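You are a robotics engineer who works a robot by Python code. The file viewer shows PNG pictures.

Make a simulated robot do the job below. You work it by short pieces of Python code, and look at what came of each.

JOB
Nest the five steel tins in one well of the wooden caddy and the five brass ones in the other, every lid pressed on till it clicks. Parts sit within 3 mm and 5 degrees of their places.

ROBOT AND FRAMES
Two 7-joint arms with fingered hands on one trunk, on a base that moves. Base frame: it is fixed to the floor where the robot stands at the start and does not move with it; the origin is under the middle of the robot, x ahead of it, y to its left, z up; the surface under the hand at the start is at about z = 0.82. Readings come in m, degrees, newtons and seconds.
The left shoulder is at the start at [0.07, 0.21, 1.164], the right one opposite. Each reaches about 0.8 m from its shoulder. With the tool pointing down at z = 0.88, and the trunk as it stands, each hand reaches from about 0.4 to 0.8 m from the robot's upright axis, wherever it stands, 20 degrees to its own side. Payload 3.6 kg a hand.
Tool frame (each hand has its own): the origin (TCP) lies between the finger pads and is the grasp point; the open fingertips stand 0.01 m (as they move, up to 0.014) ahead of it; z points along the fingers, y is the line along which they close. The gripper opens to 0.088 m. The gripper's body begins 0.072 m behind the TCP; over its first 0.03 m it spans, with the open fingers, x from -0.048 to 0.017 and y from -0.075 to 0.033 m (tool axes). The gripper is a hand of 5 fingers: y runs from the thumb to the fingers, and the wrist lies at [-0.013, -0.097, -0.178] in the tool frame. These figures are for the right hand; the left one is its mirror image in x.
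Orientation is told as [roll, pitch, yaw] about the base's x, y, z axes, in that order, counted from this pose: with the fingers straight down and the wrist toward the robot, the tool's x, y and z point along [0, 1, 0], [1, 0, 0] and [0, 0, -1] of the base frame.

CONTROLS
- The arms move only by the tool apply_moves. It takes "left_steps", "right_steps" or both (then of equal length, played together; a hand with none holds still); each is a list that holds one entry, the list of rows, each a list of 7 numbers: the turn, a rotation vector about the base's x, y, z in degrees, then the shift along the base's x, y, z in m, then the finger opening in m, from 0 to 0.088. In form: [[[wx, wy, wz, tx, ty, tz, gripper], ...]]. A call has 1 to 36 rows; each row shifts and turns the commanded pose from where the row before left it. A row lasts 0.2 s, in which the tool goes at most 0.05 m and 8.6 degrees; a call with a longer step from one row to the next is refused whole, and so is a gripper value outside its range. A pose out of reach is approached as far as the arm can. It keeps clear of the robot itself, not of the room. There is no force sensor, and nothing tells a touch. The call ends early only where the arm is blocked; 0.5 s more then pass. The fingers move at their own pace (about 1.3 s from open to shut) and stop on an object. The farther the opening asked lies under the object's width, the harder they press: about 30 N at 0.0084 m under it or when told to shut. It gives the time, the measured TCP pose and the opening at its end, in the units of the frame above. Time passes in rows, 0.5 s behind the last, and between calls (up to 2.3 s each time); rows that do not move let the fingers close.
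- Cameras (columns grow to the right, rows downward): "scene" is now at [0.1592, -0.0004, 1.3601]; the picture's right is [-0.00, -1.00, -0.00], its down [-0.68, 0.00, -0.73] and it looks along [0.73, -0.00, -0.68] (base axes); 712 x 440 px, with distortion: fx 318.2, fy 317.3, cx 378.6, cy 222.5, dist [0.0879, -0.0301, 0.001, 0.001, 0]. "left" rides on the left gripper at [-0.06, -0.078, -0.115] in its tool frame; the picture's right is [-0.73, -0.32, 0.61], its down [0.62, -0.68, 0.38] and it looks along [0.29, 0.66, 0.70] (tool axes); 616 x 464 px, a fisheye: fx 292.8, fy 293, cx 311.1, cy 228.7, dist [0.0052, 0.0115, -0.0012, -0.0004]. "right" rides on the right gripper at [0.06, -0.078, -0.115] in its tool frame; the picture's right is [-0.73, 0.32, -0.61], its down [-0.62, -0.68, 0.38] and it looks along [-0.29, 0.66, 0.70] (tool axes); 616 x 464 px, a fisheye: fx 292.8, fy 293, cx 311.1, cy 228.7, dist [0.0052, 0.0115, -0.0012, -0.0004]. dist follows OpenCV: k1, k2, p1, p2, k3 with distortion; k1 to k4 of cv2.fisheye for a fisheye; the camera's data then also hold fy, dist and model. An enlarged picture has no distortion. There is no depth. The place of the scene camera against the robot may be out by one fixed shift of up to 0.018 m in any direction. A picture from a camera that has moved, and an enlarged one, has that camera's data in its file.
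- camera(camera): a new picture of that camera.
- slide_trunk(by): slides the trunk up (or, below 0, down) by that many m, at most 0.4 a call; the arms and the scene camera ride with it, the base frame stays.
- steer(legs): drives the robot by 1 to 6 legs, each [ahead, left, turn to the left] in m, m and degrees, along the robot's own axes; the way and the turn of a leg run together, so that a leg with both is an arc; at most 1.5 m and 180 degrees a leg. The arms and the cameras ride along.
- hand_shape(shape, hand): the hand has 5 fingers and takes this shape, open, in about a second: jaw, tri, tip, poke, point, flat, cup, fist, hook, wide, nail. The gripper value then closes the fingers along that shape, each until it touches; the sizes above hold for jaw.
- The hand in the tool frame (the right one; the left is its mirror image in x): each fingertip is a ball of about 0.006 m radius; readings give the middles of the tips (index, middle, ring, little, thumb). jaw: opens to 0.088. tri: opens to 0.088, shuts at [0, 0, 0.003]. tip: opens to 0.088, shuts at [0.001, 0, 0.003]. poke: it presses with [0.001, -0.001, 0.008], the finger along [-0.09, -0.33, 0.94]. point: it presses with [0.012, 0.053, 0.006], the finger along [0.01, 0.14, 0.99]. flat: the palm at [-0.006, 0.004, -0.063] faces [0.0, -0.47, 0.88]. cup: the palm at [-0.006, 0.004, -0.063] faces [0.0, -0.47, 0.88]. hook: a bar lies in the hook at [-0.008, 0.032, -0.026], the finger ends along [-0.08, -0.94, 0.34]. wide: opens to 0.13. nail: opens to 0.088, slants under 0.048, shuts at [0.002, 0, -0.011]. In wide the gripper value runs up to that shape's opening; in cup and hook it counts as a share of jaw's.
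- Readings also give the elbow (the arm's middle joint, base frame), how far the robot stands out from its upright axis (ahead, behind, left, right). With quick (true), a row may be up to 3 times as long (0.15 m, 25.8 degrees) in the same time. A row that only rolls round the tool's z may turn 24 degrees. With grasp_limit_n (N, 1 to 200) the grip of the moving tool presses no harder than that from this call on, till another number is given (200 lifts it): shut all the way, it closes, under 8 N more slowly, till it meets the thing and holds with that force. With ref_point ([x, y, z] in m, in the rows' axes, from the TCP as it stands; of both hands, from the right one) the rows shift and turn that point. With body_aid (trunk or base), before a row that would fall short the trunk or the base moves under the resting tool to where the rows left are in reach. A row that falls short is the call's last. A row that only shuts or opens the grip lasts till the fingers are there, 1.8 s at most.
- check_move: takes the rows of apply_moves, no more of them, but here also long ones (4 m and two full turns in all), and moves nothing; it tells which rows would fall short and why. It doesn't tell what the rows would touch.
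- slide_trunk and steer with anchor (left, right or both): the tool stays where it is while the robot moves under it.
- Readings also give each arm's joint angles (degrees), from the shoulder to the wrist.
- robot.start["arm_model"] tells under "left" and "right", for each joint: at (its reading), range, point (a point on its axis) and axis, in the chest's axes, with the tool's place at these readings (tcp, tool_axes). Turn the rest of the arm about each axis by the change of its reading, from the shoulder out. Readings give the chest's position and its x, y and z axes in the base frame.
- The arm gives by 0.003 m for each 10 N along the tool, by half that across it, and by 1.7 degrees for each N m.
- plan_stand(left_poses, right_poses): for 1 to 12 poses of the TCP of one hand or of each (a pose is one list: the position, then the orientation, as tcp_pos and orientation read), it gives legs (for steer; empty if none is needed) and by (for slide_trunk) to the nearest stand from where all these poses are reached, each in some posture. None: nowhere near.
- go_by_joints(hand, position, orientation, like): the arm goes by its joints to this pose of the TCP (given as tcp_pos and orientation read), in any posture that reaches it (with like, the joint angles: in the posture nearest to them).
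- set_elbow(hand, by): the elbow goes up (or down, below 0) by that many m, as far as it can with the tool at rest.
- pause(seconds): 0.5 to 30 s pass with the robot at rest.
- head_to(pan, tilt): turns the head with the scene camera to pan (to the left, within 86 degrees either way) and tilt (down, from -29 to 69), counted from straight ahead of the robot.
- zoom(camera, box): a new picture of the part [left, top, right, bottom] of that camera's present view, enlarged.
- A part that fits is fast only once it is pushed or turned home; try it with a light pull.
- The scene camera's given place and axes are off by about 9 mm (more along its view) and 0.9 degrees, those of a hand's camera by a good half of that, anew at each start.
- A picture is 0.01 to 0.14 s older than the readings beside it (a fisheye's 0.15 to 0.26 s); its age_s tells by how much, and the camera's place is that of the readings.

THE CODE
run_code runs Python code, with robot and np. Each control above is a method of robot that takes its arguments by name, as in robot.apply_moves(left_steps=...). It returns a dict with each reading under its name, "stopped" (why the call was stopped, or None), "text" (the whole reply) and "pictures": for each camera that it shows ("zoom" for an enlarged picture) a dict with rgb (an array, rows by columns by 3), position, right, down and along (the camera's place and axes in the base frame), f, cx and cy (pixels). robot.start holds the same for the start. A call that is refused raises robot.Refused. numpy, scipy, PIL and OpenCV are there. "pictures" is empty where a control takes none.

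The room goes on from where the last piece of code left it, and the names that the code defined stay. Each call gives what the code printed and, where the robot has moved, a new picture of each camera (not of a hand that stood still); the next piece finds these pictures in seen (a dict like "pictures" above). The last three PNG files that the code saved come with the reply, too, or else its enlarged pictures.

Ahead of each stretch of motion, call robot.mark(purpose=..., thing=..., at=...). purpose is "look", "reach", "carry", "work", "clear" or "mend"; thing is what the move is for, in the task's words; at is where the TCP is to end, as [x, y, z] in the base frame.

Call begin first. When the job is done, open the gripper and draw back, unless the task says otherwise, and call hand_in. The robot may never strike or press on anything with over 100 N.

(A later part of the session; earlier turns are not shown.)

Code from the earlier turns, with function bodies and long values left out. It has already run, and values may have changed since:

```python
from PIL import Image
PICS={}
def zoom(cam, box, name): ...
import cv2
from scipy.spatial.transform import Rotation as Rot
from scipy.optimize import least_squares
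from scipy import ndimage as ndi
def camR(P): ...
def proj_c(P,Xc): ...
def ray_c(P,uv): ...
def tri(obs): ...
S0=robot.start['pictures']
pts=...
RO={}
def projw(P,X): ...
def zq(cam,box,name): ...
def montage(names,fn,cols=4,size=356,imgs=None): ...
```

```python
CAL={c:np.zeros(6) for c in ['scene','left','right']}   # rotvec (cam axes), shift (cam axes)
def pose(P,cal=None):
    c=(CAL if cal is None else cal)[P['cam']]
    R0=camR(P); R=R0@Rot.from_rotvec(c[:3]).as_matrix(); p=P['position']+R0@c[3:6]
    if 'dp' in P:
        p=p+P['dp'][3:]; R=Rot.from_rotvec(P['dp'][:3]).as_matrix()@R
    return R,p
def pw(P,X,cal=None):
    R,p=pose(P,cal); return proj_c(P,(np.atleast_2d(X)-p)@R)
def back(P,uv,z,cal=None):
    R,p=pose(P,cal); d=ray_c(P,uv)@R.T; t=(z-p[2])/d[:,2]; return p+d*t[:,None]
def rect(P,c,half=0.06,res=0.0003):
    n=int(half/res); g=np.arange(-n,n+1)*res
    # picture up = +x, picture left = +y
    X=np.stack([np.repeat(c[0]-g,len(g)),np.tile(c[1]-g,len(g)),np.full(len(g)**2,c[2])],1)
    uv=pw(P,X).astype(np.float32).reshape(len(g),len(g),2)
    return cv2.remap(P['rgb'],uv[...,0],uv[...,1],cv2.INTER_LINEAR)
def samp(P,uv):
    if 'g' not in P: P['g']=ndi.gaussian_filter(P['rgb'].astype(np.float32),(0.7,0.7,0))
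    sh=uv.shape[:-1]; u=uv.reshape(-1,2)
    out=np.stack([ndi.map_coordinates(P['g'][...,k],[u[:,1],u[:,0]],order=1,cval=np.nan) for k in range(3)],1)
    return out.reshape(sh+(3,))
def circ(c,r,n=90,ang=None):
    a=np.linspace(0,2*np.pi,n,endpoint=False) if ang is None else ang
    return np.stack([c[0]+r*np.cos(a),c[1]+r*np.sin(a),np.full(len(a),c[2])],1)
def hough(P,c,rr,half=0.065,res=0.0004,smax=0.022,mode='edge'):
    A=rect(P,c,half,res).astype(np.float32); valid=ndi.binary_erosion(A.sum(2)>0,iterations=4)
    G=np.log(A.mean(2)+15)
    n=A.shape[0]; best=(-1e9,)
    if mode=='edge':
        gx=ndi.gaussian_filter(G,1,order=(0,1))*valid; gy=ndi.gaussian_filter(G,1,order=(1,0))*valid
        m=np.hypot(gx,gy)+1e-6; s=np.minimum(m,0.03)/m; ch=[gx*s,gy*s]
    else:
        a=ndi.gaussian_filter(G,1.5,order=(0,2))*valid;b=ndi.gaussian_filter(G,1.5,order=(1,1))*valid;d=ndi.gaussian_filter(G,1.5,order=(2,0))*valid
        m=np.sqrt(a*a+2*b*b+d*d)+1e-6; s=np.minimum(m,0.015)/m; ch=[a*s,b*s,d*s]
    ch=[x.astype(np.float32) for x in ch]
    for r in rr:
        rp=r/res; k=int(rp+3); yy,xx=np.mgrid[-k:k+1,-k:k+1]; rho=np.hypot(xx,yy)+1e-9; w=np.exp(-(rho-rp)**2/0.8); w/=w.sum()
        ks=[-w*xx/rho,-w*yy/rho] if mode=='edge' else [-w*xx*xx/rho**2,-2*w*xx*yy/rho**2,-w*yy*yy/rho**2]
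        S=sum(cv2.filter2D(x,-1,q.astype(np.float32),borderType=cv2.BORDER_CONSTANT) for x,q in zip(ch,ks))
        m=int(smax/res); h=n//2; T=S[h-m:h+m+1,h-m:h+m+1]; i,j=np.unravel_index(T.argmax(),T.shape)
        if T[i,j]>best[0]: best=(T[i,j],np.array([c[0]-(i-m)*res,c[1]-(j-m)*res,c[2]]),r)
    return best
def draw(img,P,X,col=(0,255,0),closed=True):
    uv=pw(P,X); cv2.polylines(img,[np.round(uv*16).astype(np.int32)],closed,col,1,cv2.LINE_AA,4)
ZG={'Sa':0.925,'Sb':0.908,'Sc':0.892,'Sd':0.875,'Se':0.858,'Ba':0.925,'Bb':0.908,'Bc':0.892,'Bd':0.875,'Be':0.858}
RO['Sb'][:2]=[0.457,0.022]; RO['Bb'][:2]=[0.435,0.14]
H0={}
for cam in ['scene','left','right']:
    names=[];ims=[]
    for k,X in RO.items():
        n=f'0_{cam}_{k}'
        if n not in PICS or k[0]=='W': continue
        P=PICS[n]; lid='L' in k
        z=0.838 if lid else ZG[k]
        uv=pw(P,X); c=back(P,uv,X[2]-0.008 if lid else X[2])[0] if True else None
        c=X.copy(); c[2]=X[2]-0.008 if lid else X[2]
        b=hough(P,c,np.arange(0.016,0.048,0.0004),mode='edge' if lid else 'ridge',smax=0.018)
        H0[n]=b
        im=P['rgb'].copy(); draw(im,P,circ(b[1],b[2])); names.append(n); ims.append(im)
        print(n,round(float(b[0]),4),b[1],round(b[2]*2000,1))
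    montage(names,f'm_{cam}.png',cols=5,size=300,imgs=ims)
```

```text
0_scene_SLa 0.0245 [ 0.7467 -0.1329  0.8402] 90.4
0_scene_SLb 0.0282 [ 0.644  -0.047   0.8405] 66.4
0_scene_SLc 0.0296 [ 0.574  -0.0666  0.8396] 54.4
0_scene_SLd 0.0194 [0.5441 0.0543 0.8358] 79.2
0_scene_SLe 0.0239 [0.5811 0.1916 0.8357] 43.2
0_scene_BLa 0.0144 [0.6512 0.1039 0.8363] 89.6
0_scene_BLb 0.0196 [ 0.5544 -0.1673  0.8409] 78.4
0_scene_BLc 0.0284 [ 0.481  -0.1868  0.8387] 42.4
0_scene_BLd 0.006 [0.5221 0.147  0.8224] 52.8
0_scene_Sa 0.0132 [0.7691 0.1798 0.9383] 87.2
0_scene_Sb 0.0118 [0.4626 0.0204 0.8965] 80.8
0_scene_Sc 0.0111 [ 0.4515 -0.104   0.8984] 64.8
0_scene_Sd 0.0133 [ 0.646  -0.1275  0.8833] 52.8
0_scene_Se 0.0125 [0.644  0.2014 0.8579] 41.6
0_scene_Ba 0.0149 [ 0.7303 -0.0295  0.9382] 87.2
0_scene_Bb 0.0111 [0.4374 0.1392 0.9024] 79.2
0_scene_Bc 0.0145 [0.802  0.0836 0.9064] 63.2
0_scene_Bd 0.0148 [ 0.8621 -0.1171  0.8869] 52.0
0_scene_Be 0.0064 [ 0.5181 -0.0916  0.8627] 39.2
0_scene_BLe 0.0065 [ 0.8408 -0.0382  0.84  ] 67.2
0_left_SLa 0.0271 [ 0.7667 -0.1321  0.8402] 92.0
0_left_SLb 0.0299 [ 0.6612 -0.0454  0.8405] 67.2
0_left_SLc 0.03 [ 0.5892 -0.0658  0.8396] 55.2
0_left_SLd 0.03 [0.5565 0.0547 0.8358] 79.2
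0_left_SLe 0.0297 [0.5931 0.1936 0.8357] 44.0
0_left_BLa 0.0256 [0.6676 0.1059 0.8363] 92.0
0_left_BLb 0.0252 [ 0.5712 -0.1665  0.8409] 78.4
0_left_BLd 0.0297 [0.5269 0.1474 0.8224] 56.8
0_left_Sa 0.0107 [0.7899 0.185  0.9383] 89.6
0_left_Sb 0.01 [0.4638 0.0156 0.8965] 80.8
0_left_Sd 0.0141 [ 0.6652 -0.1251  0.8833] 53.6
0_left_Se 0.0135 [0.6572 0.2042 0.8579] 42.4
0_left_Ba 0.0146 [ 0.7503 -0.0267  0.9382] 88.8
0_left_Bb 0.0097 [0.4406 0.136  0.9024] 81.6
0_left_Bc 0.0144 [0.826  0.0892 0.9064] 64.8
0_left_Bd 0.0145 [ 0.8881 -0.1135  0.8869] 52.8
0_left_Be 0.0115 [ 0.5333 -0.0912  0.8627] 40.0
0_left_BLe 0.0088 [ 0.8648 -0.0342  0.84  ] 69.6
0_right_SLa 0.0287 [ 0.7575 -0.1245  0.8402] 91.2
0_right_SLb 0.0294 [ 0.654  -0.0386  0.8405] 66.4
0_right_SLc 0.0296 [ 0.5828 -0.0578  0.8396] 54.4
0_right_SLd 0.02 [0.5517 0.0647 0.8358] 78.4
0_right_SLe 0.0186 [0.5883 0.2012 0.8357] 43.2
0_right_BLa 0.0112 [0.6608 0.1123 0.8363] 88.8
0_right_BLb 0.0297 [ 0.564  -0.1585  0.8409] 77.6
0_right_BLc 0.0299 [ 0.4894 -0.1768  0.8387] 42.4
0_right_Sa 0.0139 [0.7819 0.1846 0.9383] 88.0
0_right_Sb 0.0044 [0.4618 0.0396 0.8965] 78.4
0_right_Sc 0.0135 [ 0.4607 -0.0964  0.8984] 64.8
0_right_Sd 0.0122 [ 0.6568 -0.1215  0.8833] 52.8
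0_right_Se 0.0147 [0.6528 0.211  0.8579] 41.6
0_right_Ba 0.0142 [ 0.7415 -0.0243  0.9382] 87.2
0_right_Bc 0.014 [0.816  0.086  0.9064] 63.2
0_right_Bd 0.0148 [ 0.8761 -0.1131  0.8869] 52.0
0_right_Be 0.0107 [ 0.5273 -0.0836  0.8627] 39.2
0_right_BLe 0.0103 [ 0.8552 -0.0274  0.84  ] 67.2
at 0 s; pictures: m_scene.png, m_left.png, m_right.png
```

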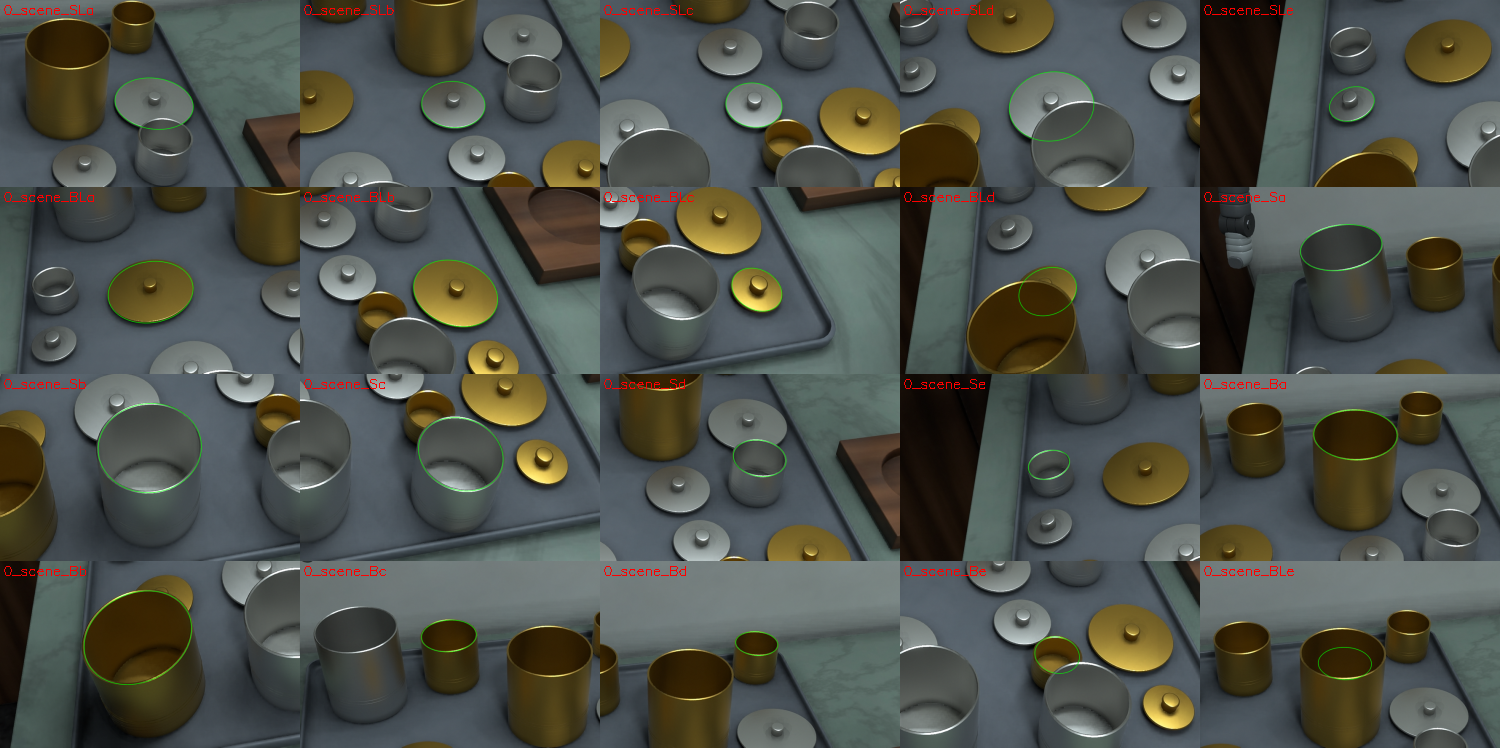

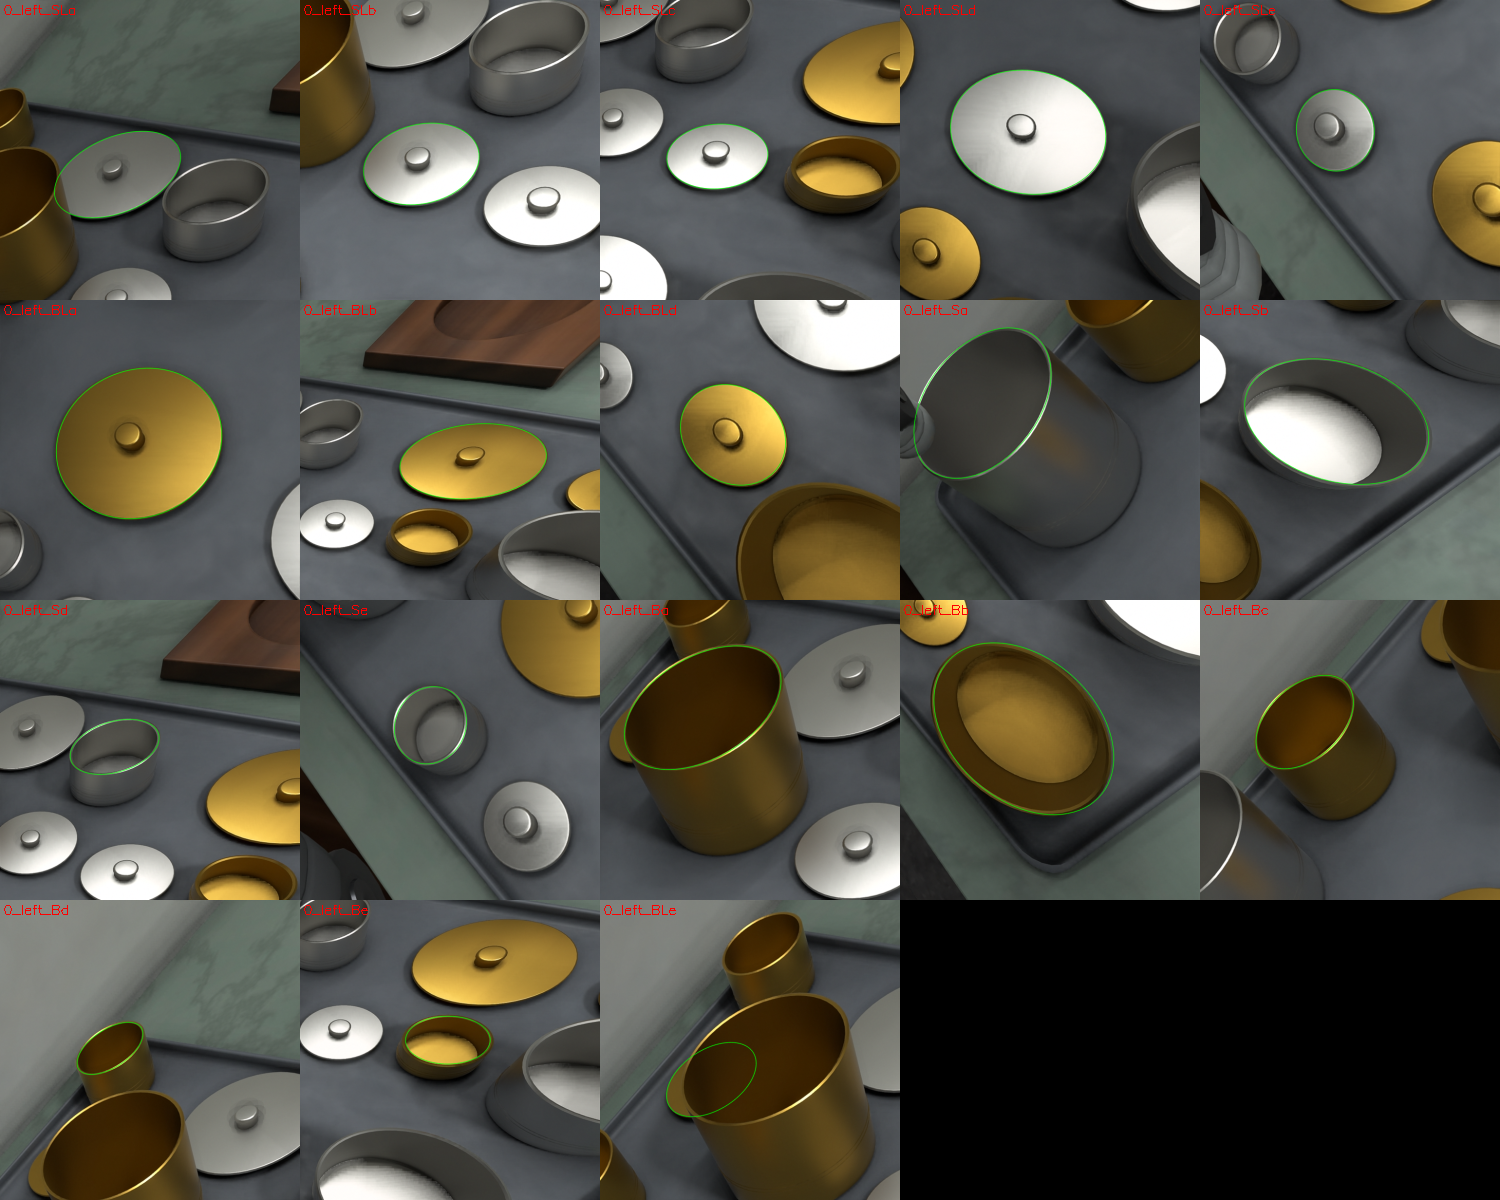

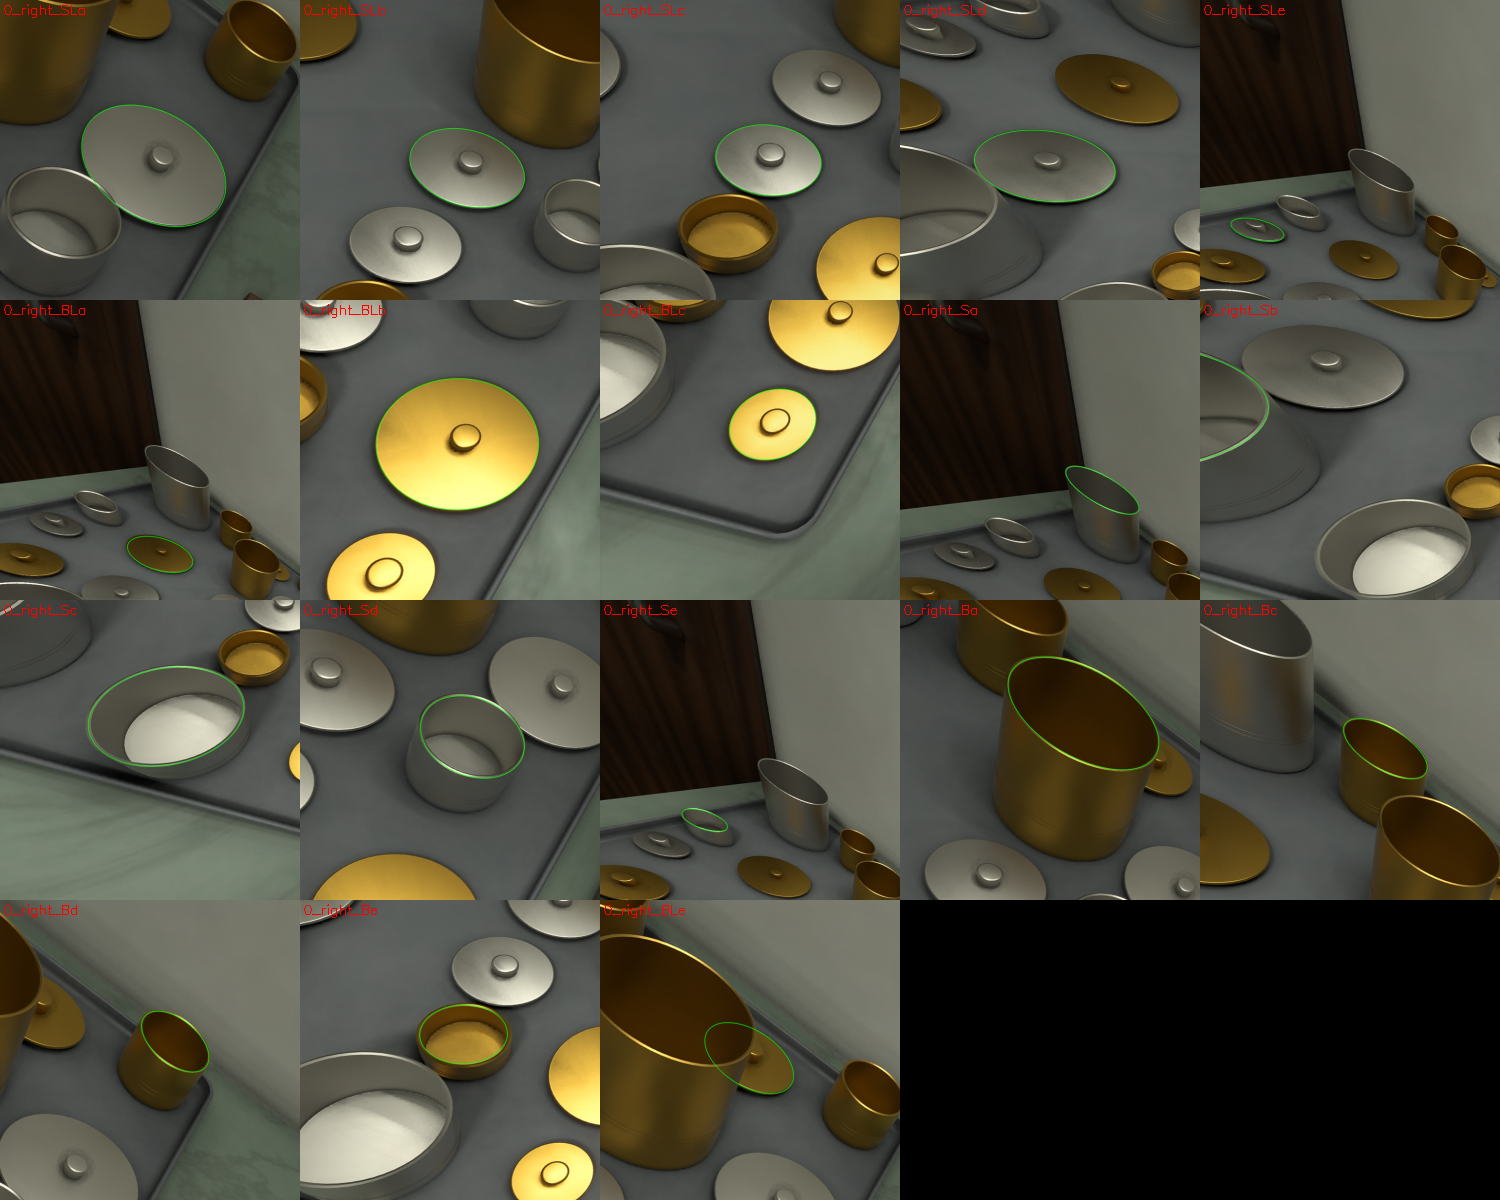

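```python
def edges(P,c,r,mode='edge',w=0.0012,n=120,thr=None):
    ang=np.linspace(0,2*np.pi,n,endpoint=False); dr=np.arange(-w-0.0012,w+0.0012+1e-9,0.0001)
    X=np.stack([c[0]+(r+dr[None])*np.cos(ang[:,None]),c[1]+(r+dr[None])*np.sin(ang[:,None]),np.full((n,len(dr)),c[2])],-1)
    uv=pw(P,X.reshape(-1,3)).reshape(n,len(dr),2)
    I=samp(P,uv); bad=np.isnan(I).any((1,2)); I=np.nan_to_num(I)
    if mode=='edge':
        S=-ndi.gaussian_filter1d(I.mean(2),1.5,axis=1,order=1); t=0.8
    elif mode=='any':
        S=np.linalg.norm(ndi.gaussian_filter1d(I,1.5,axis=1,order=1),axis=2)/1.7; t=0.5
    else:
        S=-ndi.gaussian_filter1d(I.mean(2),6,axis=1,order=2,mode='nearest'); t=0.05
    if thr is not None: t=thr
    S=S[:,12:-12]; d=dr[12:-12]; j=S.argmax(1); ok=(~bad)&(j>0)&(j<len(d)-1)&(S.max(1)>t)
    out=[]
    for i in np.where(ok)[0]:
        a,b,e=S[i,j[i]-1:j[i]+2]; o=0.5*(a-e)/(a-2*b+e); rr=r+d[j[i]]+o*0.0001
        out.append([c[0]+rr*np.cos(ang[i]),c[1]+rr*np.sin(ang[i]),c[2]])
    return pw(P,np.array(out)) if len(out) else np.zeros((0,2))
def fitc(P,uv,c,r,fixr=False):
    X=back(P,uv,c[2])[:,:2]
    f=lambda q:(np.linalg.norm(X-q[:2],axis=1)-(r if fixr else q[2]))*1000
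    s=least_squares(f,[c[0],c[1],r],loss='cauchy',f_scale=0.15,x_scale=0.001)
    return np.array([s.x[0],s.x[1],c[2]]),s.x[2],f(s.x)
REN={'SLa':'SL5','SLb':'SL3','SLc':'SL2','SLd':'SL4','SLe':'SL1','BLa':'BL5','BLb':'BL4','BLc':'BL1','BLd':'BL2','BLe':'BL3',
'Sa':'S5','Sb':'S4','Sc':'S3','Sd':'S2','Se':'S1','Ba':'B5','Bb':'B4','Bc':'B3','Bd':'B2','Be':'B1'}
OBS=[]
skip={'0_scene_BLe','0_left_BLe','0_scene_BLd','0_right_Sb','0_left_Bb'}
for n,b in H0.items():
    if n in skip: continue
    k=n.split('_')[2]; P=PICS[n]; mode='edge' if 'L' in k else 'ridge'
    c,r=b[1],b[2]
    for it in range(2):
        uv=edges(P,c,r,mode); c,r,res=fitc(P,uv,c,r)
    g=np.abs(res)<0.35
    OBS.append(dict(pic=n,key=REN[k],uv=uv[g]))
    print(n,REN[k],g.sum(),len(g),round(float(res[g].std()),3),round(r*2000,2))
```

```text
0_scene_SLa SL5 88 95 0.153 90.35
0_scene_SLb SL3 88 93 0.087 66.54
0_scene_SLc SL2 120 120 0.08 54.74
0_scene_SLd SL4 81 81 0.082 79.04
0_scene_SLe SL1 89 93 0.102 43.22
0_scene_BLa BL5 57 60 0.08 90.75
0_scene_BLb BL4 83 83 0.067 78.21
0_scene_BLc BL1 114 114 0.059 42.79
0_scene_Sa S5 95 106 0.153 87.01
0_scene_Sb S4 87 114 0.145 80.44
0_scene_Sc S3 91 109 0.144 65.27
0_scene_Sd S2 108 111 0.138 52.49
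0_scene_Se S1 94 113 0.133 41.53
0_scene_Ba B5 112 119 0.16 87.32
0_scene_Bb B4 89 106 0.145 79.48
0_scene_Bc B3 101 107 0.129 63.11
0_scene_Bd B2 116 117 0.111 51.69
0_scene_Be B1 58 73 0.15 39.23
0_left_SLa SL5 91 105 0.145 91.98
0_left_SLb SL3 114 120 0.142 67.11
0_left_SLc SL2 120 120 0.116 55.0
0_left_SLd SL4 120 120 0.076 79.59
0_left_SLe SL1 120 120 0.075 43.61
0_left_BLa BL5 106 106 0.123 91.84
0_left_BLb BL4 95 100 0.14 78.45
0_left_BLd BL2 120 120 0.08 57.28
0_left_Sa S5 75 100 0.112 89.79
0_left_Sb S4 75 106 0.056 80.99
0_left_Sd S2 108 119 0.143 53.5
0_left_Se S1 96 118 0.13 42.53
0_left_Ba B5 82 120 0.164 89.24
0_left_Bc B3 86 111 0.161 64.77
0_left_Bd B2 83 120 0.146 53.12
0_left_Be B1 93 113 0.137 39.69
0_right_SLa SL5 114 118 0.106 90.47
0_right_SLb SL3 120 120 0.104 66.25
0_right_SLc SL2 120 120 0.079 54.43
0_right_SLd SL4 77 83 0.108 78.92
0_right_SLe SL1 50 67 0.138 43.9
0_right_BLa BL5 34 37 0.136 90.08
0_right_BLb BL4 120 120 0.083 77.81
0_right_BLc BL1 120 120 0.061 42.59
0_right_Sa S5 78 107 0.144 87.72
0_right_Sc S3 106 115 0.125 64.95
0_right_Sd S2 103 117 0.147 52.75
0_right_Se S1 101 120 0.141 41.76
0_right_Ba B5 97 119 0.155 87.74
0_right_Bc B3 96 100 0.16 63.46
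0_right_Bd B2 110 120 0.161 52.05
0_right_Be B1 87 100 0.124 39.21
0_right_BLe BL3 27 30 0.09 69.08
at 0 s; pictures: none, as the robot has not moved
```

```python
PAR={}
for n,b in H0.items():
    k=REN[n.split('_')[2]]
    if n not in skip: PAR[k+'x'],PAR[k+'y']=b[1][:2]
for i in range(1,6):
    PAR[f'rL{i}']=0.0215+0.006*(i-1); PAR[f'r{i}']=0.0205+0.006*(i-1); PAR[f'z{i}']=0.858+0.018*(i-1)
PAR['zL']=0.835
PRI={}
for c in CAL:
    for j in range(6):
        PAR[f'{c}{j}']=0.0
        PRI[f'{c}{j}']=(0,(np.radians(0.55) if j<3 else 0.01) if c=='scene' else (np.radians(0.3) if j<3 else 0.003))
def feat(key,Q):
    if key[0]=='W': return np.array([Q[key+'x'],Q[key+'y'],Q['zW']]),Q['rW']
    i=key[-1] if key[-1].isdigit() else key[-2]
    if key[1]=='L': return np.array([Q[key+'x'],Q[key+'y'],Q['zL']]),Q['rL'+i]
    return np.array([Q[key+'x'],Q[key+'y'],Q['z'+i]]),Q['r'+i]
def calof(Q): return {c:np.array([Q[f'{c}{j}'] for j in range(6)]) for c in CAL}
def resid(o,Q,cal):
    P=PICS[o['pic']]; c,r=feat(o['key'],Q)
    if 'dc' not in o: o['dc']=ray_c(P,o['uv'])
    R,p=pose(P,cal); d=o['dc']@R.T; t=(c[2]-p[2])/d[:,2]; X=p+d*t[:,None]
    return (np.linalg.norm(X[:,:2]-c[:2],axis=1)-r)*1000
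def bundle(obs,free=None,verbose=True):
    names=list(PAR) if free is None else free
    def f(x):
        Q=dict(PAR); Q.update(zip(names,x)); cal=calof(Q)
        out=[resid(o,Q,cal)/0.15*np.sqrt(4/max(len(o['uv']),30))*o.get('w',1) for o in obs]
        out.append(np.array([(Q[k]-m)/s for k,(m,s) in PRI.items()]))
        return np.concatenate(out)
    s=least_squares(f,[PAR[k] for k in names],x_scale=0.001,loss='soft_l1',f_scale=1.5)
    PAR.update(zip(names,s.x)); CAL.update(calof(PAR))
    C=np.linalg.pinv(s.jac.T@s.jac); sd=dict(zip(names,np.sqrt(np.diag(C))))
    return sd
sd=bundle(OBS)
for k in PAR: print(k,round(PAR[k]*1000,2),'+-',round(sd[k]*1000,2),end=' | ')
print()
for o in OBS: print(o['pic'],o['key'],round(float(np.sqrt((resid(o,PAR,CAL)**2).mean())),2),end=' | ')
```

```text
SL5x 575.06 +- 17.27 | SL5y -86.46 +- 8.44 | SL3x 523.08 +- 12.91 | SL3y -43.35 +- 7.32 | SL2x 487.16 +- 10.04 | SL2y -53.24 +- 7.4 | SL4x 470.65 +- 8.79 | SL4y 7.24 +- 8.42 | SL1x 489.07 +- 10.19 | SL1y 75.65 +- 12.63 | BL5x 525.64 +- 13.12 | BL5y 32.19 +- 9.74 | BL4x 478.06 +- 9.36 | BL4y -103.97 +- 9.27 | BL1x 440.08 +- 6.77 | BL1y -113.26 +- 9.79 | S5x 589.42 +- 18.5 | S5y 71.84 +- 12.38 | S4x 424.76 +- 5.92 | S4y -9.92 +- 7.76 | S3x 426.05 +- 5.99 | S3y -72.33 +- 7.83 | S2x 526.5 +- 13.2 | S2y -84.4 +- 8.33 | S1x 521.04 +- 12.74 | S1y 80.87 +- 13.02 | B5x 569.36 +- 16.79 | B5y -34.76 +- 7.35 | B4x 414.44 +- 5.49 | B4y 47.92 +- 10.69 | B3x 609.92 +- 20.26 | B3y 23.49 +- 9.28 | B2x 640.04 +- 22.88 | B2y -79.59 +- 8.19 | B1x 459.66 +- 8.02 | B1y -66.2 +- 7.66 | BL2x 454.96 +- 7.69 | BL2y 52.36 +- 10.99 | BL3x 623.48 +- 21.44 | BL3y -37.57 +- 7.38 | rL1 10.77 +- 0.96 | r1 10.2 +- 0.91 | z1 1003.84 +- 13.39 | rL2 13.72 +- 1.22 | r2 13.39 +- 1.19 | z2 1012.42 +- 12.69 | rL3 16.73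 +- 1.49 | r3 16.4 +- 1.46 | z3 1021.74 +- 11.94 | rL4 19.68 +- 1.75 | r4 19.34 +- 1.72 | z4 1030.95 +- 11.22 | rL5 22.72 +- 2.02 | r5 22.32 +- 1.99 | z5 1040.37 +- 10.49 | zL 993.37 +- 14.25 | scene0 6.95 +- 1.08 | scene1 -1.77 +- 3.23 | scene2 -0.87 +- 2.9 | scene3 19.98 +- 7.47 | scene4 -1.64 +- 6.77 | scene5 159.62 +- 14.38 | left0 -4.08 +- 2.68 | left1 9.53 +- 2.09 | left2 6.03 +- 3.06 | left3 89.76 +- 12.17 | left4 -4.09 +- 4.23 | left5 -2.31 +- 3.29 | right0 -2.87 +- 2.67 | right1 -4.88 +- 1.93 | right2 -4.36 +- 3.04 | right3 -85.61 +- 9.91 | right4 -19.62 +- 8.84 | right5 -3.71 +- 3.7 | 
0_scene_SLa SL5 0.09 | 0_scene_SLb SL3 0.07 | 0_scene_SLc SL2 0.07 | 0_scene_SLd SL4 0.06 | 0_scene_SLe SL1 0.07 | 0_scene_BLa BL5 0.07 | 0_scene_BLb BL4 0.04 | 0_scene_BLc BL1 0.07 | 0_scene_Sa S5 0.1 | 0_scene_Sb S4 0.11 | 0_scene_Sc S3 0.12 | 0_scene_Sd S2 0.09 | 0_scene_Se S1 0.23 | 0_scene_Ba B5 0.05 | 0_scene_Bb B4 0.09 | 0_scene_Bc B3 0.11 | 0_scene_Bd B2 0.1 | 0_scene_Be B1 0.26 | 0_left_SLa SL5 0.08 | 0_left_SLb SL3 0.05 | 0_left_SLc SL2 0.05 | 0_left_SLd SL4 0.05 | 0_left_SLe SL1 0.07 | 0_left_BLa BL5 0.12 | 0_left_BLb BL4 0.04 | 0_left_BLd BL2 0.04 | 0_left_Sa S5 0.07 | 0_left_Sb S4 0.11 | 0_left_Sd S2 0.12 | 0_left_Se S1 0.28 | 0_left_Ba B5 0.05 | 0_left_Bc B3 0.07 | 0_left_Bd B2 0.06 | 0_left_Be B1 0.27 | 0_right_SLa SL5 0.05 | 0_right_SLb SL3 0.07 | 0_right_SLc SL2 0.05 | 0_right_SLd SL4 0.08 | 0_right_SLe SL1 0.17 | 0_right_BLa BL5 0.12 | 0_right_BLb BL4 0.03 | 0_right_BLc BL1 0.06 | 0_right_Sa S5 0.1 | 0_right_Sc S3 0.15 | 0_right_Sd S2 0.11 | 0_right_Se S1 0.24 | 0_right_Ba B5 0.09 | 0_right_Bc B3 0.08 | 0_right_Bd B2 0.1 | 0_right_Be B1 0.32 | 0_right_BLe BL3 0.07 |
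at 0 s; pictures: none, as the robot has not moved
```

```python
PAR={}
for n,b in H0.items():
    k=REN[n.split('_')[2]]
    if n not in skip: PAR[k+'x'],PAR[k+'y']=b[1][:2]
for m in 'SB':
  for i in range(1,6):
    PAR[f'{m}L{i}r']=0.0215+0.006*(i-1); PAR[f'{m}{i}r']=0.0205+0.006*(i-1); PAR[f'{m}{i}z']=0.858+0.018*(i-1)
PAR['zL']=0.835
for c in CAL:
    for j in range(6): PAR[f'{c}{j}']=0.0
def feat(key,Q):
    z=Q.get(key+'z',Q['zL']); base=key.split('_')[0]
    return np.array([Q[key+'x'],Q[key+'y'],z]),Q.get(key+'r',Q.get(base+'r'))
def resid(o,Q,cal):
    P=PICS[o['pic']]; c,r=feat(o['key'],Q)
    if 'dc' not in o: o['dc']=ray_c(P,o['uv'])
    R,p=pose(P,cal); d=o['dc']@R.T; t=(c[2]-p[2])/d[:,2]; X=p+d*t[:,None]
    if 't0' not in o: o['t0']=np.abs(t).mean()
    return (np.linalg.norm(X[:,:2]-c[:2],axis=1)-r)*1000*o['t0']/np.abs(t).mean()
def rob(x,s=2.0): return np.sign(x)*s*np.sqrt(2*(np.sqrt(1+(x/s)**2)-1))
EXTRA=[]
def bundle(obs,free=None):
    names=list(PAR) if free is None else free
    def f(x):
        Q=dict(PAR); Q.update(zip(names,x)); cal=calof(Q)
        out=[rob(resid(o,Q,cal)/0.15)*np.sqrt(4/max(len(o['uv']),30))*o.get('w',1) for o in obs]
        out.append(np.array([(Q[k]-m)/s for k,(m,s) in PRI.items()]))
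        for e in EXTRA: out.append(np.atleast_1d(e(Q,cal)))
        return np.concatenate(out)
    s=least_squares(f,[PAR[k] for k in names],x_scale=0.001)
    PAR.update(zip(names,s.x)); CAL.update(calof(PAR))
    C=np.linalg.pinv(s.jac.T@s.jac); sd=dict(zip(names,np.sqrt(np.diag(C))))
    return sd
CAL.update(calof(PAR))
for o in OBS: o.pop('t0',None)
sd=bundle(OBS)
def report():
    for k in sorted(set(o['key'] for o in OBS)):
        c,r=feat(k,PAR); print(k,c,round(r*2000,1),'sd',[round(sd.get(k+a,0)*1000,1) for a in 'xyz'])
    for c in CAL: print(c,np.degrees(CAL[c][:3]),CAL[c][3:]*1000,'sd',np.round([np.degrees(sd.get(f'{c}{j}',0)) for j in range(3)]+[1000*sd.get(f'{c}{j}',0) for j in range(3,6)],2))
report()
print([ (o['pic'],round(float(np.sqrt((resid(o,PAR,CAL)**2).mean())),2)) for o in OBS])
```

```text
B1 [ 0.5246 -0.086   0.8693] 38.6 sd [np.float64(2.5), np.float64(2.2), np.float64(5.4)]
B2 [ 0.876  -0.1122  0.8856] 52.0 sd [np.float64(6.3), np.float64(2.7), np.float64(5.2)]
B3 [0.8176 0.0886 0.9037] 63.8 sd [np.float64(5.6), np.float64(3.1), np.float64(5.0)]
B4 [0.3535 0.0941 1.056 ] 52.1 sd [np.float64(12270.0), np.float64(6170.2), np.float64(19851.6)]
B5 [ 0.7387 -0.025   0.9397] 87.0 sd [np.float64(4.6), np.float64(2.4), np.float64(4.5)]
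BL1 [ 0.4867 -0.1779  0.8482] 41.7 sd [np.float64(2.3), np.float64(2.7), 0]
BL2 [0.5156 0.1449 0.8482] 53.5 sd [np.float64(2.5), np.float64(3.3), 0]
BL3 [ 0.8446 -0.0292  0.8482] 67.1 sd [np.float64(5.9), np.float64(2.7), 0]
BL4 [ 0.5607 -0.1598  0.8482] 76.6 sd [np.float64(2.8), np.float64(2.6), 0]
BL5 [0.6534 0.1056 0.8482] 88.4 sd [np.float64(3.7), np.float64(3.0), 0]
S1 [0.6447 0.2007 0.8684] 40.7 sd [np.float64(3.7), np.float64(4.0), np.float64(5.4)]
S2 [ 0.6552 -0.1217  0.8851] 52.4 sd [np.float64(3.7), np.float64(2.4), np.float64(5.2)]
S3 [ 0.4594 -0.0983  0.9033] 64.2 sd [np.float64(2.2), np.float64(2.2), np.float64(5.0)]
S4 [0.4568 0.0233 0.9213] 75.2 sd [np.float64(2.2), np.float64(2.3), np.float64(4.8)]
S5 [0.7777 0.1828 0.9401] 87.1 sd [np.float64(5.2), np.float64(3.9), np.float64(4.5)]
SL1 [0.5822 0.1904 0.8482] 42.1 sd [np.float64(3.1), np.float64(3.8), 0]
SL2 [ 0.5784 -0.061   0.8482] 53.5 sd [np.float64(2.9), np.float64(2.2), 0]
SL3 [ 0.6485 -0.0417  0.8482] 65.2 sd [np.float64(3.6), np.float64(2.2), 0]
SL4 [0.5463 0.0569 0.8482] 76.7 sd [np.float64(2.7), np.float64(2.5), 0]
SL5 [ 0.7497 -0.1256  0.8482] 88.7 sd [np.float64(4.8), np.float64(2.6), 0]
scene [ 0.4197 -0.1971 -0.019 ] [-1.9506 -2.3271 11.7557] sd [0.04 0.15 0.13 2.36 2.45 3.98]
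left [-0.2649  0.485   0.385 ] [0.6095 2.3676 0.063 ] sd [0.12 0.09 0.14 2.56 2.35 2.22]
right [-0.0984 -0.2882 -0.1991] [ 2.3355 -0.5954 -0.4061] sd [0.12 0.08 0.14 2.5  2.46 2.22]
[('0_scene_SLa', 0.14), ('0_scene_SLb', 0.15), ('0_scene_SLc', 0.14), ('0_scene_SLd', 0.12), ('0_scene_SLe', 0.15), ('0_scene_BLa', 0.12), ('0_scene_BLb', 0.09), ('0_scene_BLc', 0.08), ('0_scene_Sa', 0.22), ('0_scene_Sb', 0.29), ('0_scene_Sc', 0.2), ('0_scene_Sd', 0.24), ('0_scene_Se', 0.15), ('0_scene_Ba', 0.12), ('0_scene_Bb', 0.15), ('0_scene_Bc', 0.18), ('0_scene_Bd', 0.16), ('0_scene_Be', 0.2), ('0_left_SLa', 0.12), ('0_left_SLb', 0.1), ('0_left_SLc', 0.1), ('0_left_SLd', 0.08), ('0_left_SLe', 0.16), ('0_left_BLa', 0.2), ('0_left_BLb', 0.08), ('0_left_BLd', 0.08), ('0_left_Sa', 0.14), ('0_left_Sb', 0.15), ('0_left_Sd', 0.17), ('0_left_Se', 0.17), ('0_left_Ba', 0.09), ('0_left_Bc', 0.13), ('0_left_Bd', 0.11), ('0_left_Be', 0.21), ('0_right_SLa', 0.13), ('0_right_SLb', 0.15), ('0_right_SLc', 0.12), ('0_right_SLd', 0.14), ('0_right_SLe', 0.31), ('0_right_BLa', 0.24), ('0_right_BLb', 0.08), ('0_right_BLc', 0.06), ('0_right_Sa', 0.17), ('0_right_Sc', 0.17), ('0_right_Sd', 0.15), ('0_right_Se', 0.15), ('0_right_Ba', 0.16), ('0_right_Bc', 0.11), ('0_right_Bd', 0.15), ('0_right_Be', 0.15), ('0_right_BLe', 0.09)]
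at 0 s; pictures: none, as the robot has not moved
```

```python
for c in CAL: S0[c]['cam']=c; PICS['0_'+c]=S0[c]
Ps=S0['scene']
print('table edge',back(Ps,[(365,437),(500,414),(700,382)],0.835))
print('left edge',back(Ps,[(219,435),(240,300),(258,187)],0.835))
print('wall',back(Ps,[(258,187),(450,172),(600,158)],0.835))
zoom('scene',[470,330,712,440],'t1')
zoom('right',[0,340,160,464],'t2')
for k in ['BL1','SL2','BL4']:
    c,r=feat(k,PAR); uv=pw(Ps,c)[0]
    zq('scene',[uv[0]-35,uv[1]-22,uv[0]+35,uv[1]+22],'k_scene_'+k)
    uv=pw(S0['right'],c)[0]
    zq('right',[uv[0]-22,uv[1]-22,uv[0]+22,uv[1]+22],'k_right_'+k)
montage([n for n in PICS if n.startswith('k_')],'m.png',cols=2,size=712)
```

```text
table edge [[ 0.3031  0.0216  0.835 ]
 [ 0.3325 -0.1698  0.835 ]
 [ 0.3831 -0.4775  0.835 ]]
left edge [[0.3082 0.2205 0.835 ]
 [0.5216 0.2641 0.835 ]
 [0.8828 0.3322 0.835 ]]
wall [[ 0.8828  0.3322  0.835 ]
 [ 0.9563 -0.2039  0.835 ]
 [ 1.0226 -0.6527  0.835 ]]
t1 {'position': array([ 0.1592, -0.0004,  1.3601]), 'right': array([-0.0018, -1.    , -0.0002]), 'down': array([-0.6793,  0.0013, -0.7338]), 'along': array([ 0.7338, -0.0012, -0.6793]), 'f': np.float64(1003.8), 'cx': np.float64(-277.2), 'cy': np.float64(-263.7), 'age_s': np.float64(0.125)} (443, 712, 3)
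t2 {'position': array([ 0.4269, -0.201 ,  1.2349]), 'right': array([ 0.3252, -0.7258,  0.6063]), 'down': array([-0.6814, -0.6244, -0.382 ]), 'along': array([ 0.6557, -0.2889, -0.6976]), 'f': np.float64(361.3), 'cx': np.float64(774.6), 'cy': np.float64(-159.0), 'age_s': np.float64(0.189)} (616, 616, 3)
at 0 s; pictures: t1.png, t2.png
```

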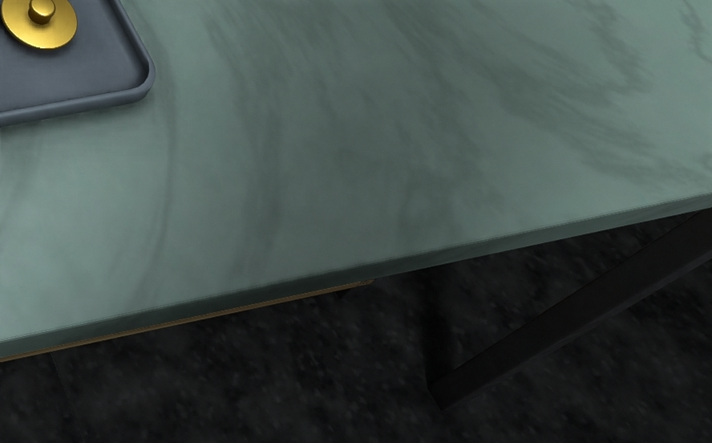

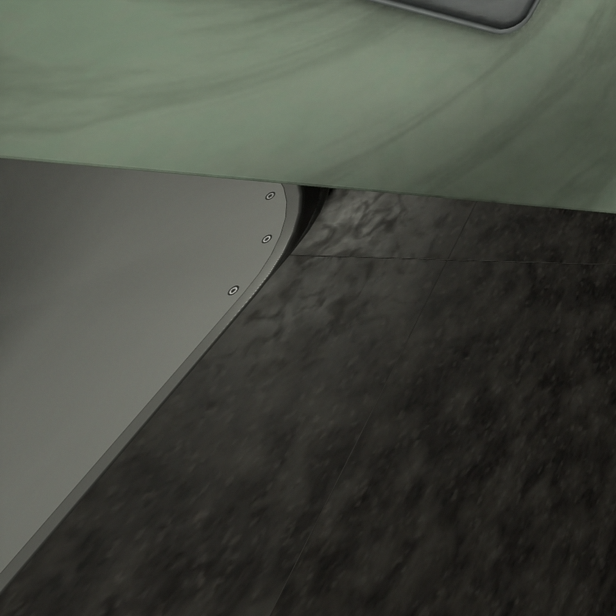

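View /workdir/runs/start0/m.png

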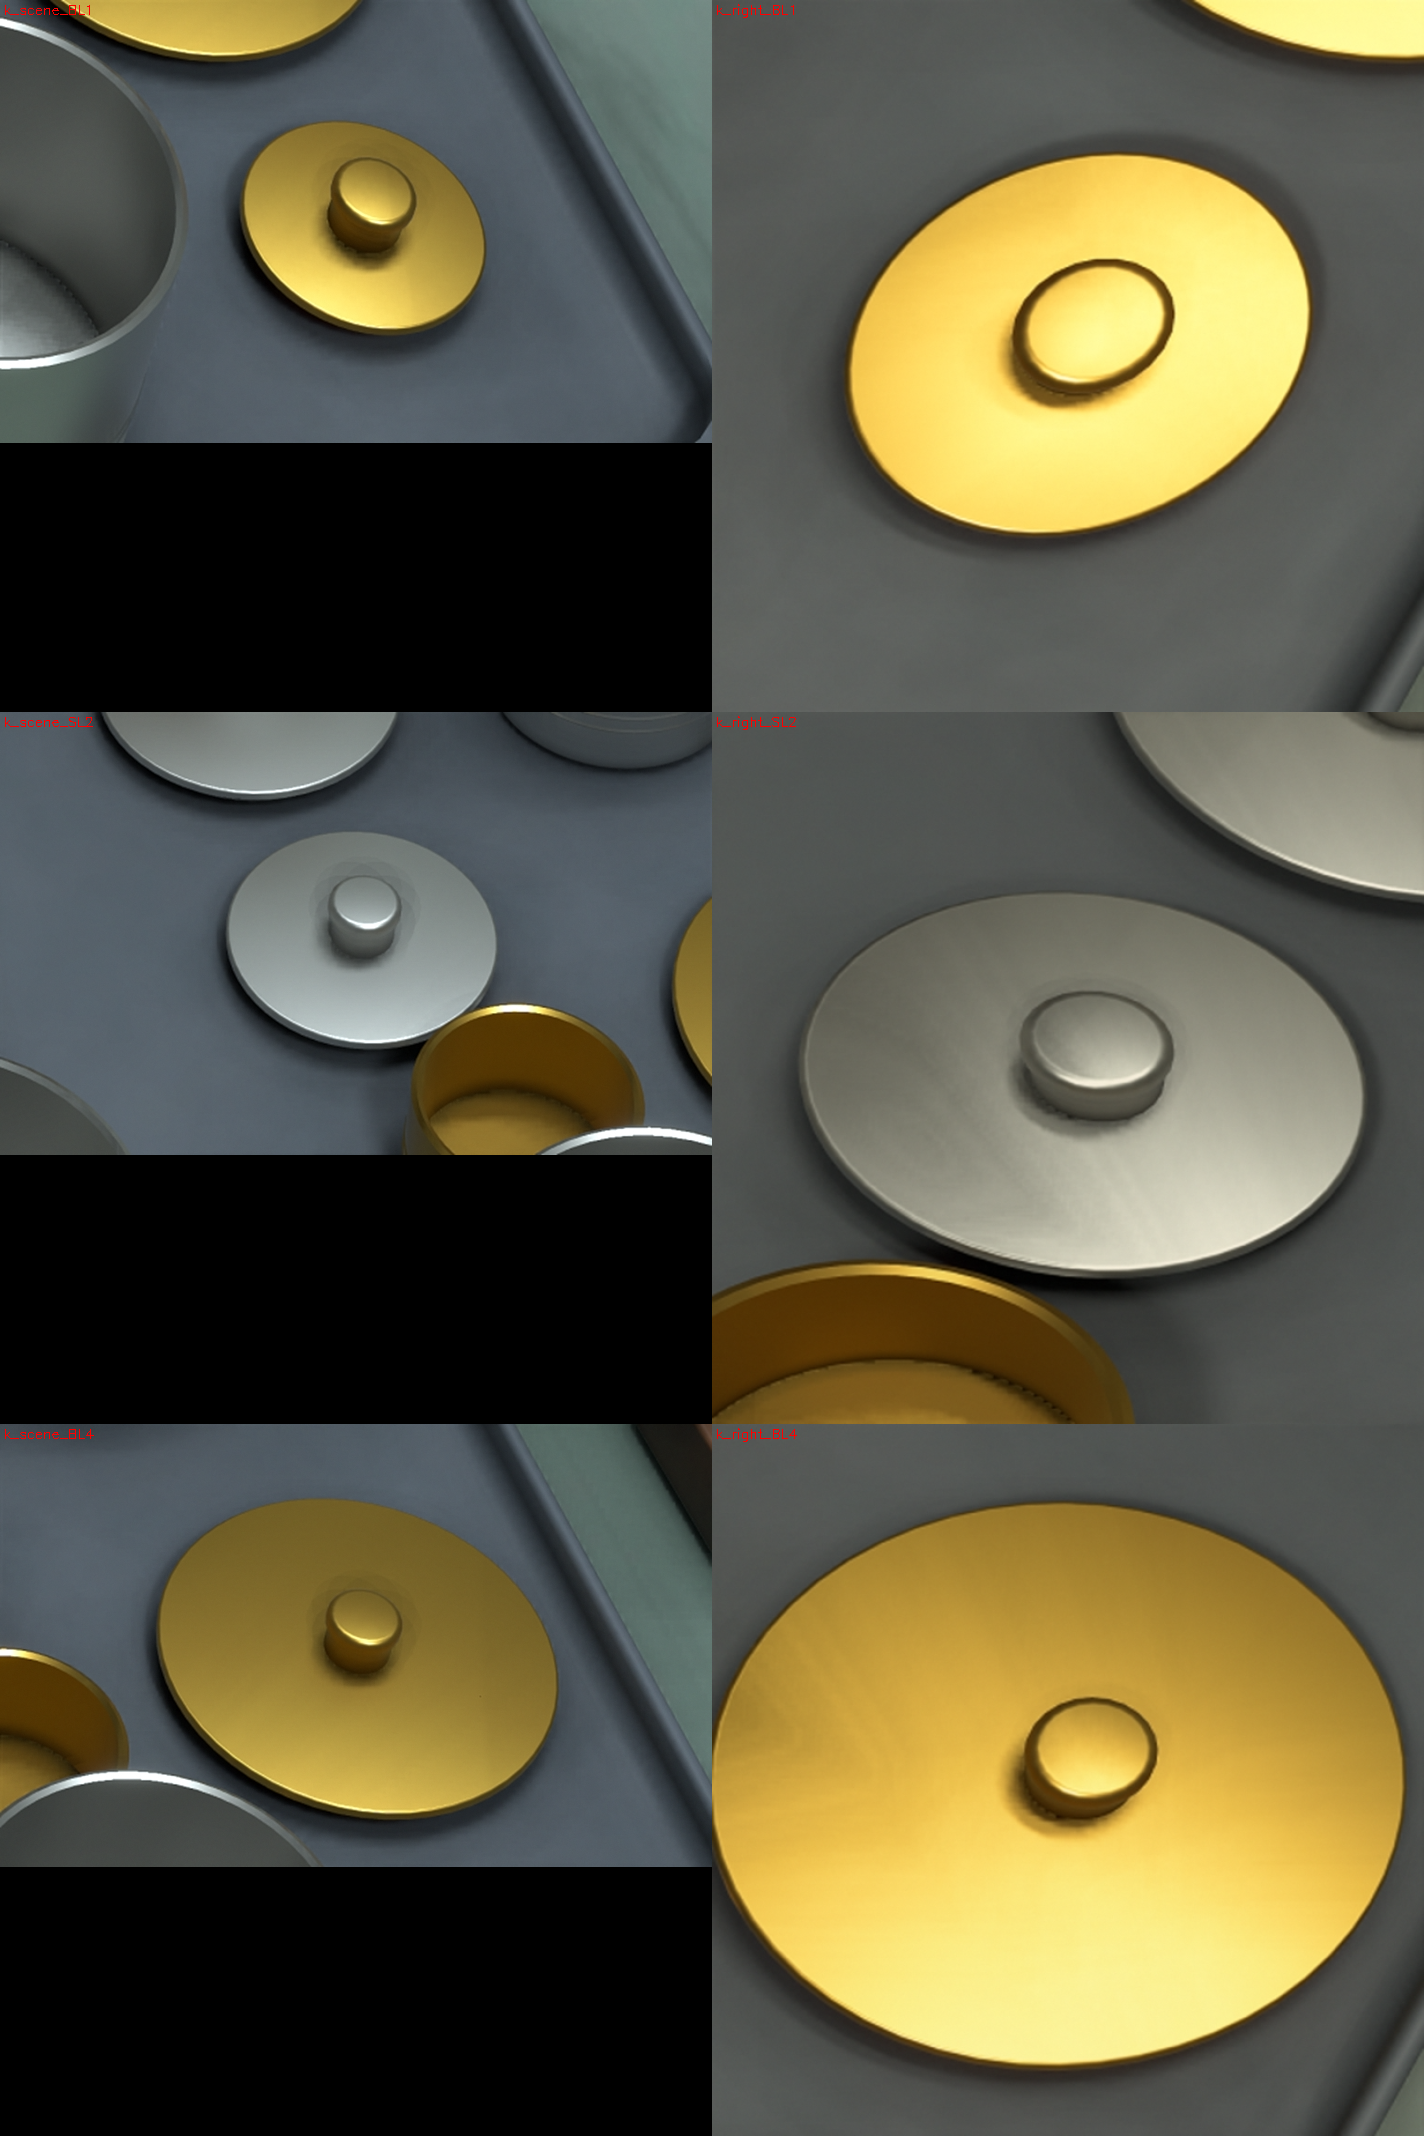

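```python
PAR['B4x'],PAR['B4y'],PAR['B4z'],PAR['B4r']=0.43,0.138,PAR['S4z'],PAR['S4r']
def zfrom(P,c,r,uv):
    # height at which the circle (c,r) passes through the pixel
    zs=np.arange(c[2]-0.13,c[2]+0.05,0.0001); e=[np.linalg.norm(back(P,[uv],z)[0][:2]-c[:2])-r for z in zs]
    e=np.array(e); return zs[np.where(np.diff(np.sign(e))!=0)[0]]
P=PICS['k_scene_BL1']; c,r=feat('BL1',PAR)
print('knob width',np.linalg.norm(np.diff(back(P,[(330,190),(416,200)],c[2]+0.009),axis=0)))
print('stem width',np.linalg.norm(np.diff(back(P,[(328,215),(403,228)],c[2]+0.002),axis=0)))
print('top far edge z', zfrom(P,c,0.0062,(368,158))-c[2], 'near', zfrom(P,c,0.0062,(376,222))-c[2],'stem foot',zfrom(P,c,0.0063,(367,253))-c[2])
P=PICS['k_scene_SL2']; c,r=feat('SL2',PAR)
print('top far edge z', zfrom(P,c,0.0062,(364,876-712))-c[2], 'near', zfrom(P,c,0.0062,(366,926-712))-c[2],'stem foot',zfrom(P,c,0.0063,(364,959-712))-c[2],'plate',zfrom(P,c,r,(372,1049-712))-c[2])
c,r=feat('S2',PAR); print('S2 bottom',zfrom(P,c,r+0.001,(630,768-712)),c)
c,r=feat('S1',PAR); print('S1 bottom',zfrom(PICS['s1']|{'cam':'scene'},c,r+0.001,(217,426)),c)
c,r=feat('S5',PAR); print('S5 bottom',zfrom(PICS['s1']|{'cam':'scene'},c,r+0.001,(297,280)),c)
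c,r=feat('B5',PAR); print('B5 bottom',zfrom(PICS['s2']|{'cam':'scene'},c,r+0.001,(235,326)),c)
# caddy corners
Pw=PICS['s5']; Pw['cam']='scene'
def tri2(obs):
    A=np.zeros((3,3));b=np.zeros(3);L=[]
    for P,uv in obs:
        R,p=pose(P); d=R@ray_c(P,uv)[0]; M=np.eye(3)-np.outer(d,d); A+=M;b+=M@p;L.append((M,p))
    X=np.linalg.solve(A,b); return X,[round(float(1000*np.linalg.norm(M@(X-p))),1) for M,p in L]
print(tri2([(Pw,(49,153)),(S0['right'],(233,206))]), tri2([(Pw,(163,341)),(S0['right'],(200,280)),(S0['left'],(606,120))]))
for z in [0.85,0.855]:
    print(back(Pw,[(49,153),(163,341),(666,266),(494,95)],z))
ims=[]
for n in ['0_scene_W1','0_right_W1','0_scene_W2','0_right_W2']:
    ims.append(np.clip(rect(PICS[n],np.array([0.655,-0.31,0.855]) if 'W1' in n else np.array([0.675,-0.44,0.855]),0.09,0.0003)*1.6,0,255).astype(np.uint8))
montage(['a','b','c','d'],'m.png',cols=2,size=601,imgs=ims)
```

```text
knob width 0.014858759820950484
stem width 0.01300279843332375
top far edge z [0.0108 0.0256] near [-0.0063  0.0097] stem foot [-0.0161 -0.    ]
top far edge z [0.0104 0.025 ] near [-0.0049  0.01  ] stem foot [-0.0155 -0.0001] plate [-0.0712 -0.0022]
S2 bottom [0.786  0.8423] [ 0.6552 -0.1217  0.8851]
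S1 bottom [0.7997 0.8423] [0.6447 0.2007 0.8684]
S5 bottom [0.8425] [0.7777 0.1828 0.9401]
B5 bottom [0.8442] [ 0.7387 -0.025   0.9397]
(array([ 0.7053, -0.2191,  0.8609]), [0.4, 0.4]) (array([ 0.5778, -0.2443,  0.8573]), [0.7, 2.8, 2.9])
[[ 0.7177 -0.2238  0.85  ]
 [ 0.5838 -0.2486  0.85  ]
 [ 0.6324 -0.5178  0.85  ]
 [ 0.7672 -0.4938  0.85  ]]
[[ 0.7122 -0.2215  0.855 ]
 [ 0.5797 -0.2461  0.855 ]
 [ 0.6278 -0.5126  0.855 ]
 [ 0.7613 -0.4889  0.855 ]]
at 0 s; pictures: m.png
```

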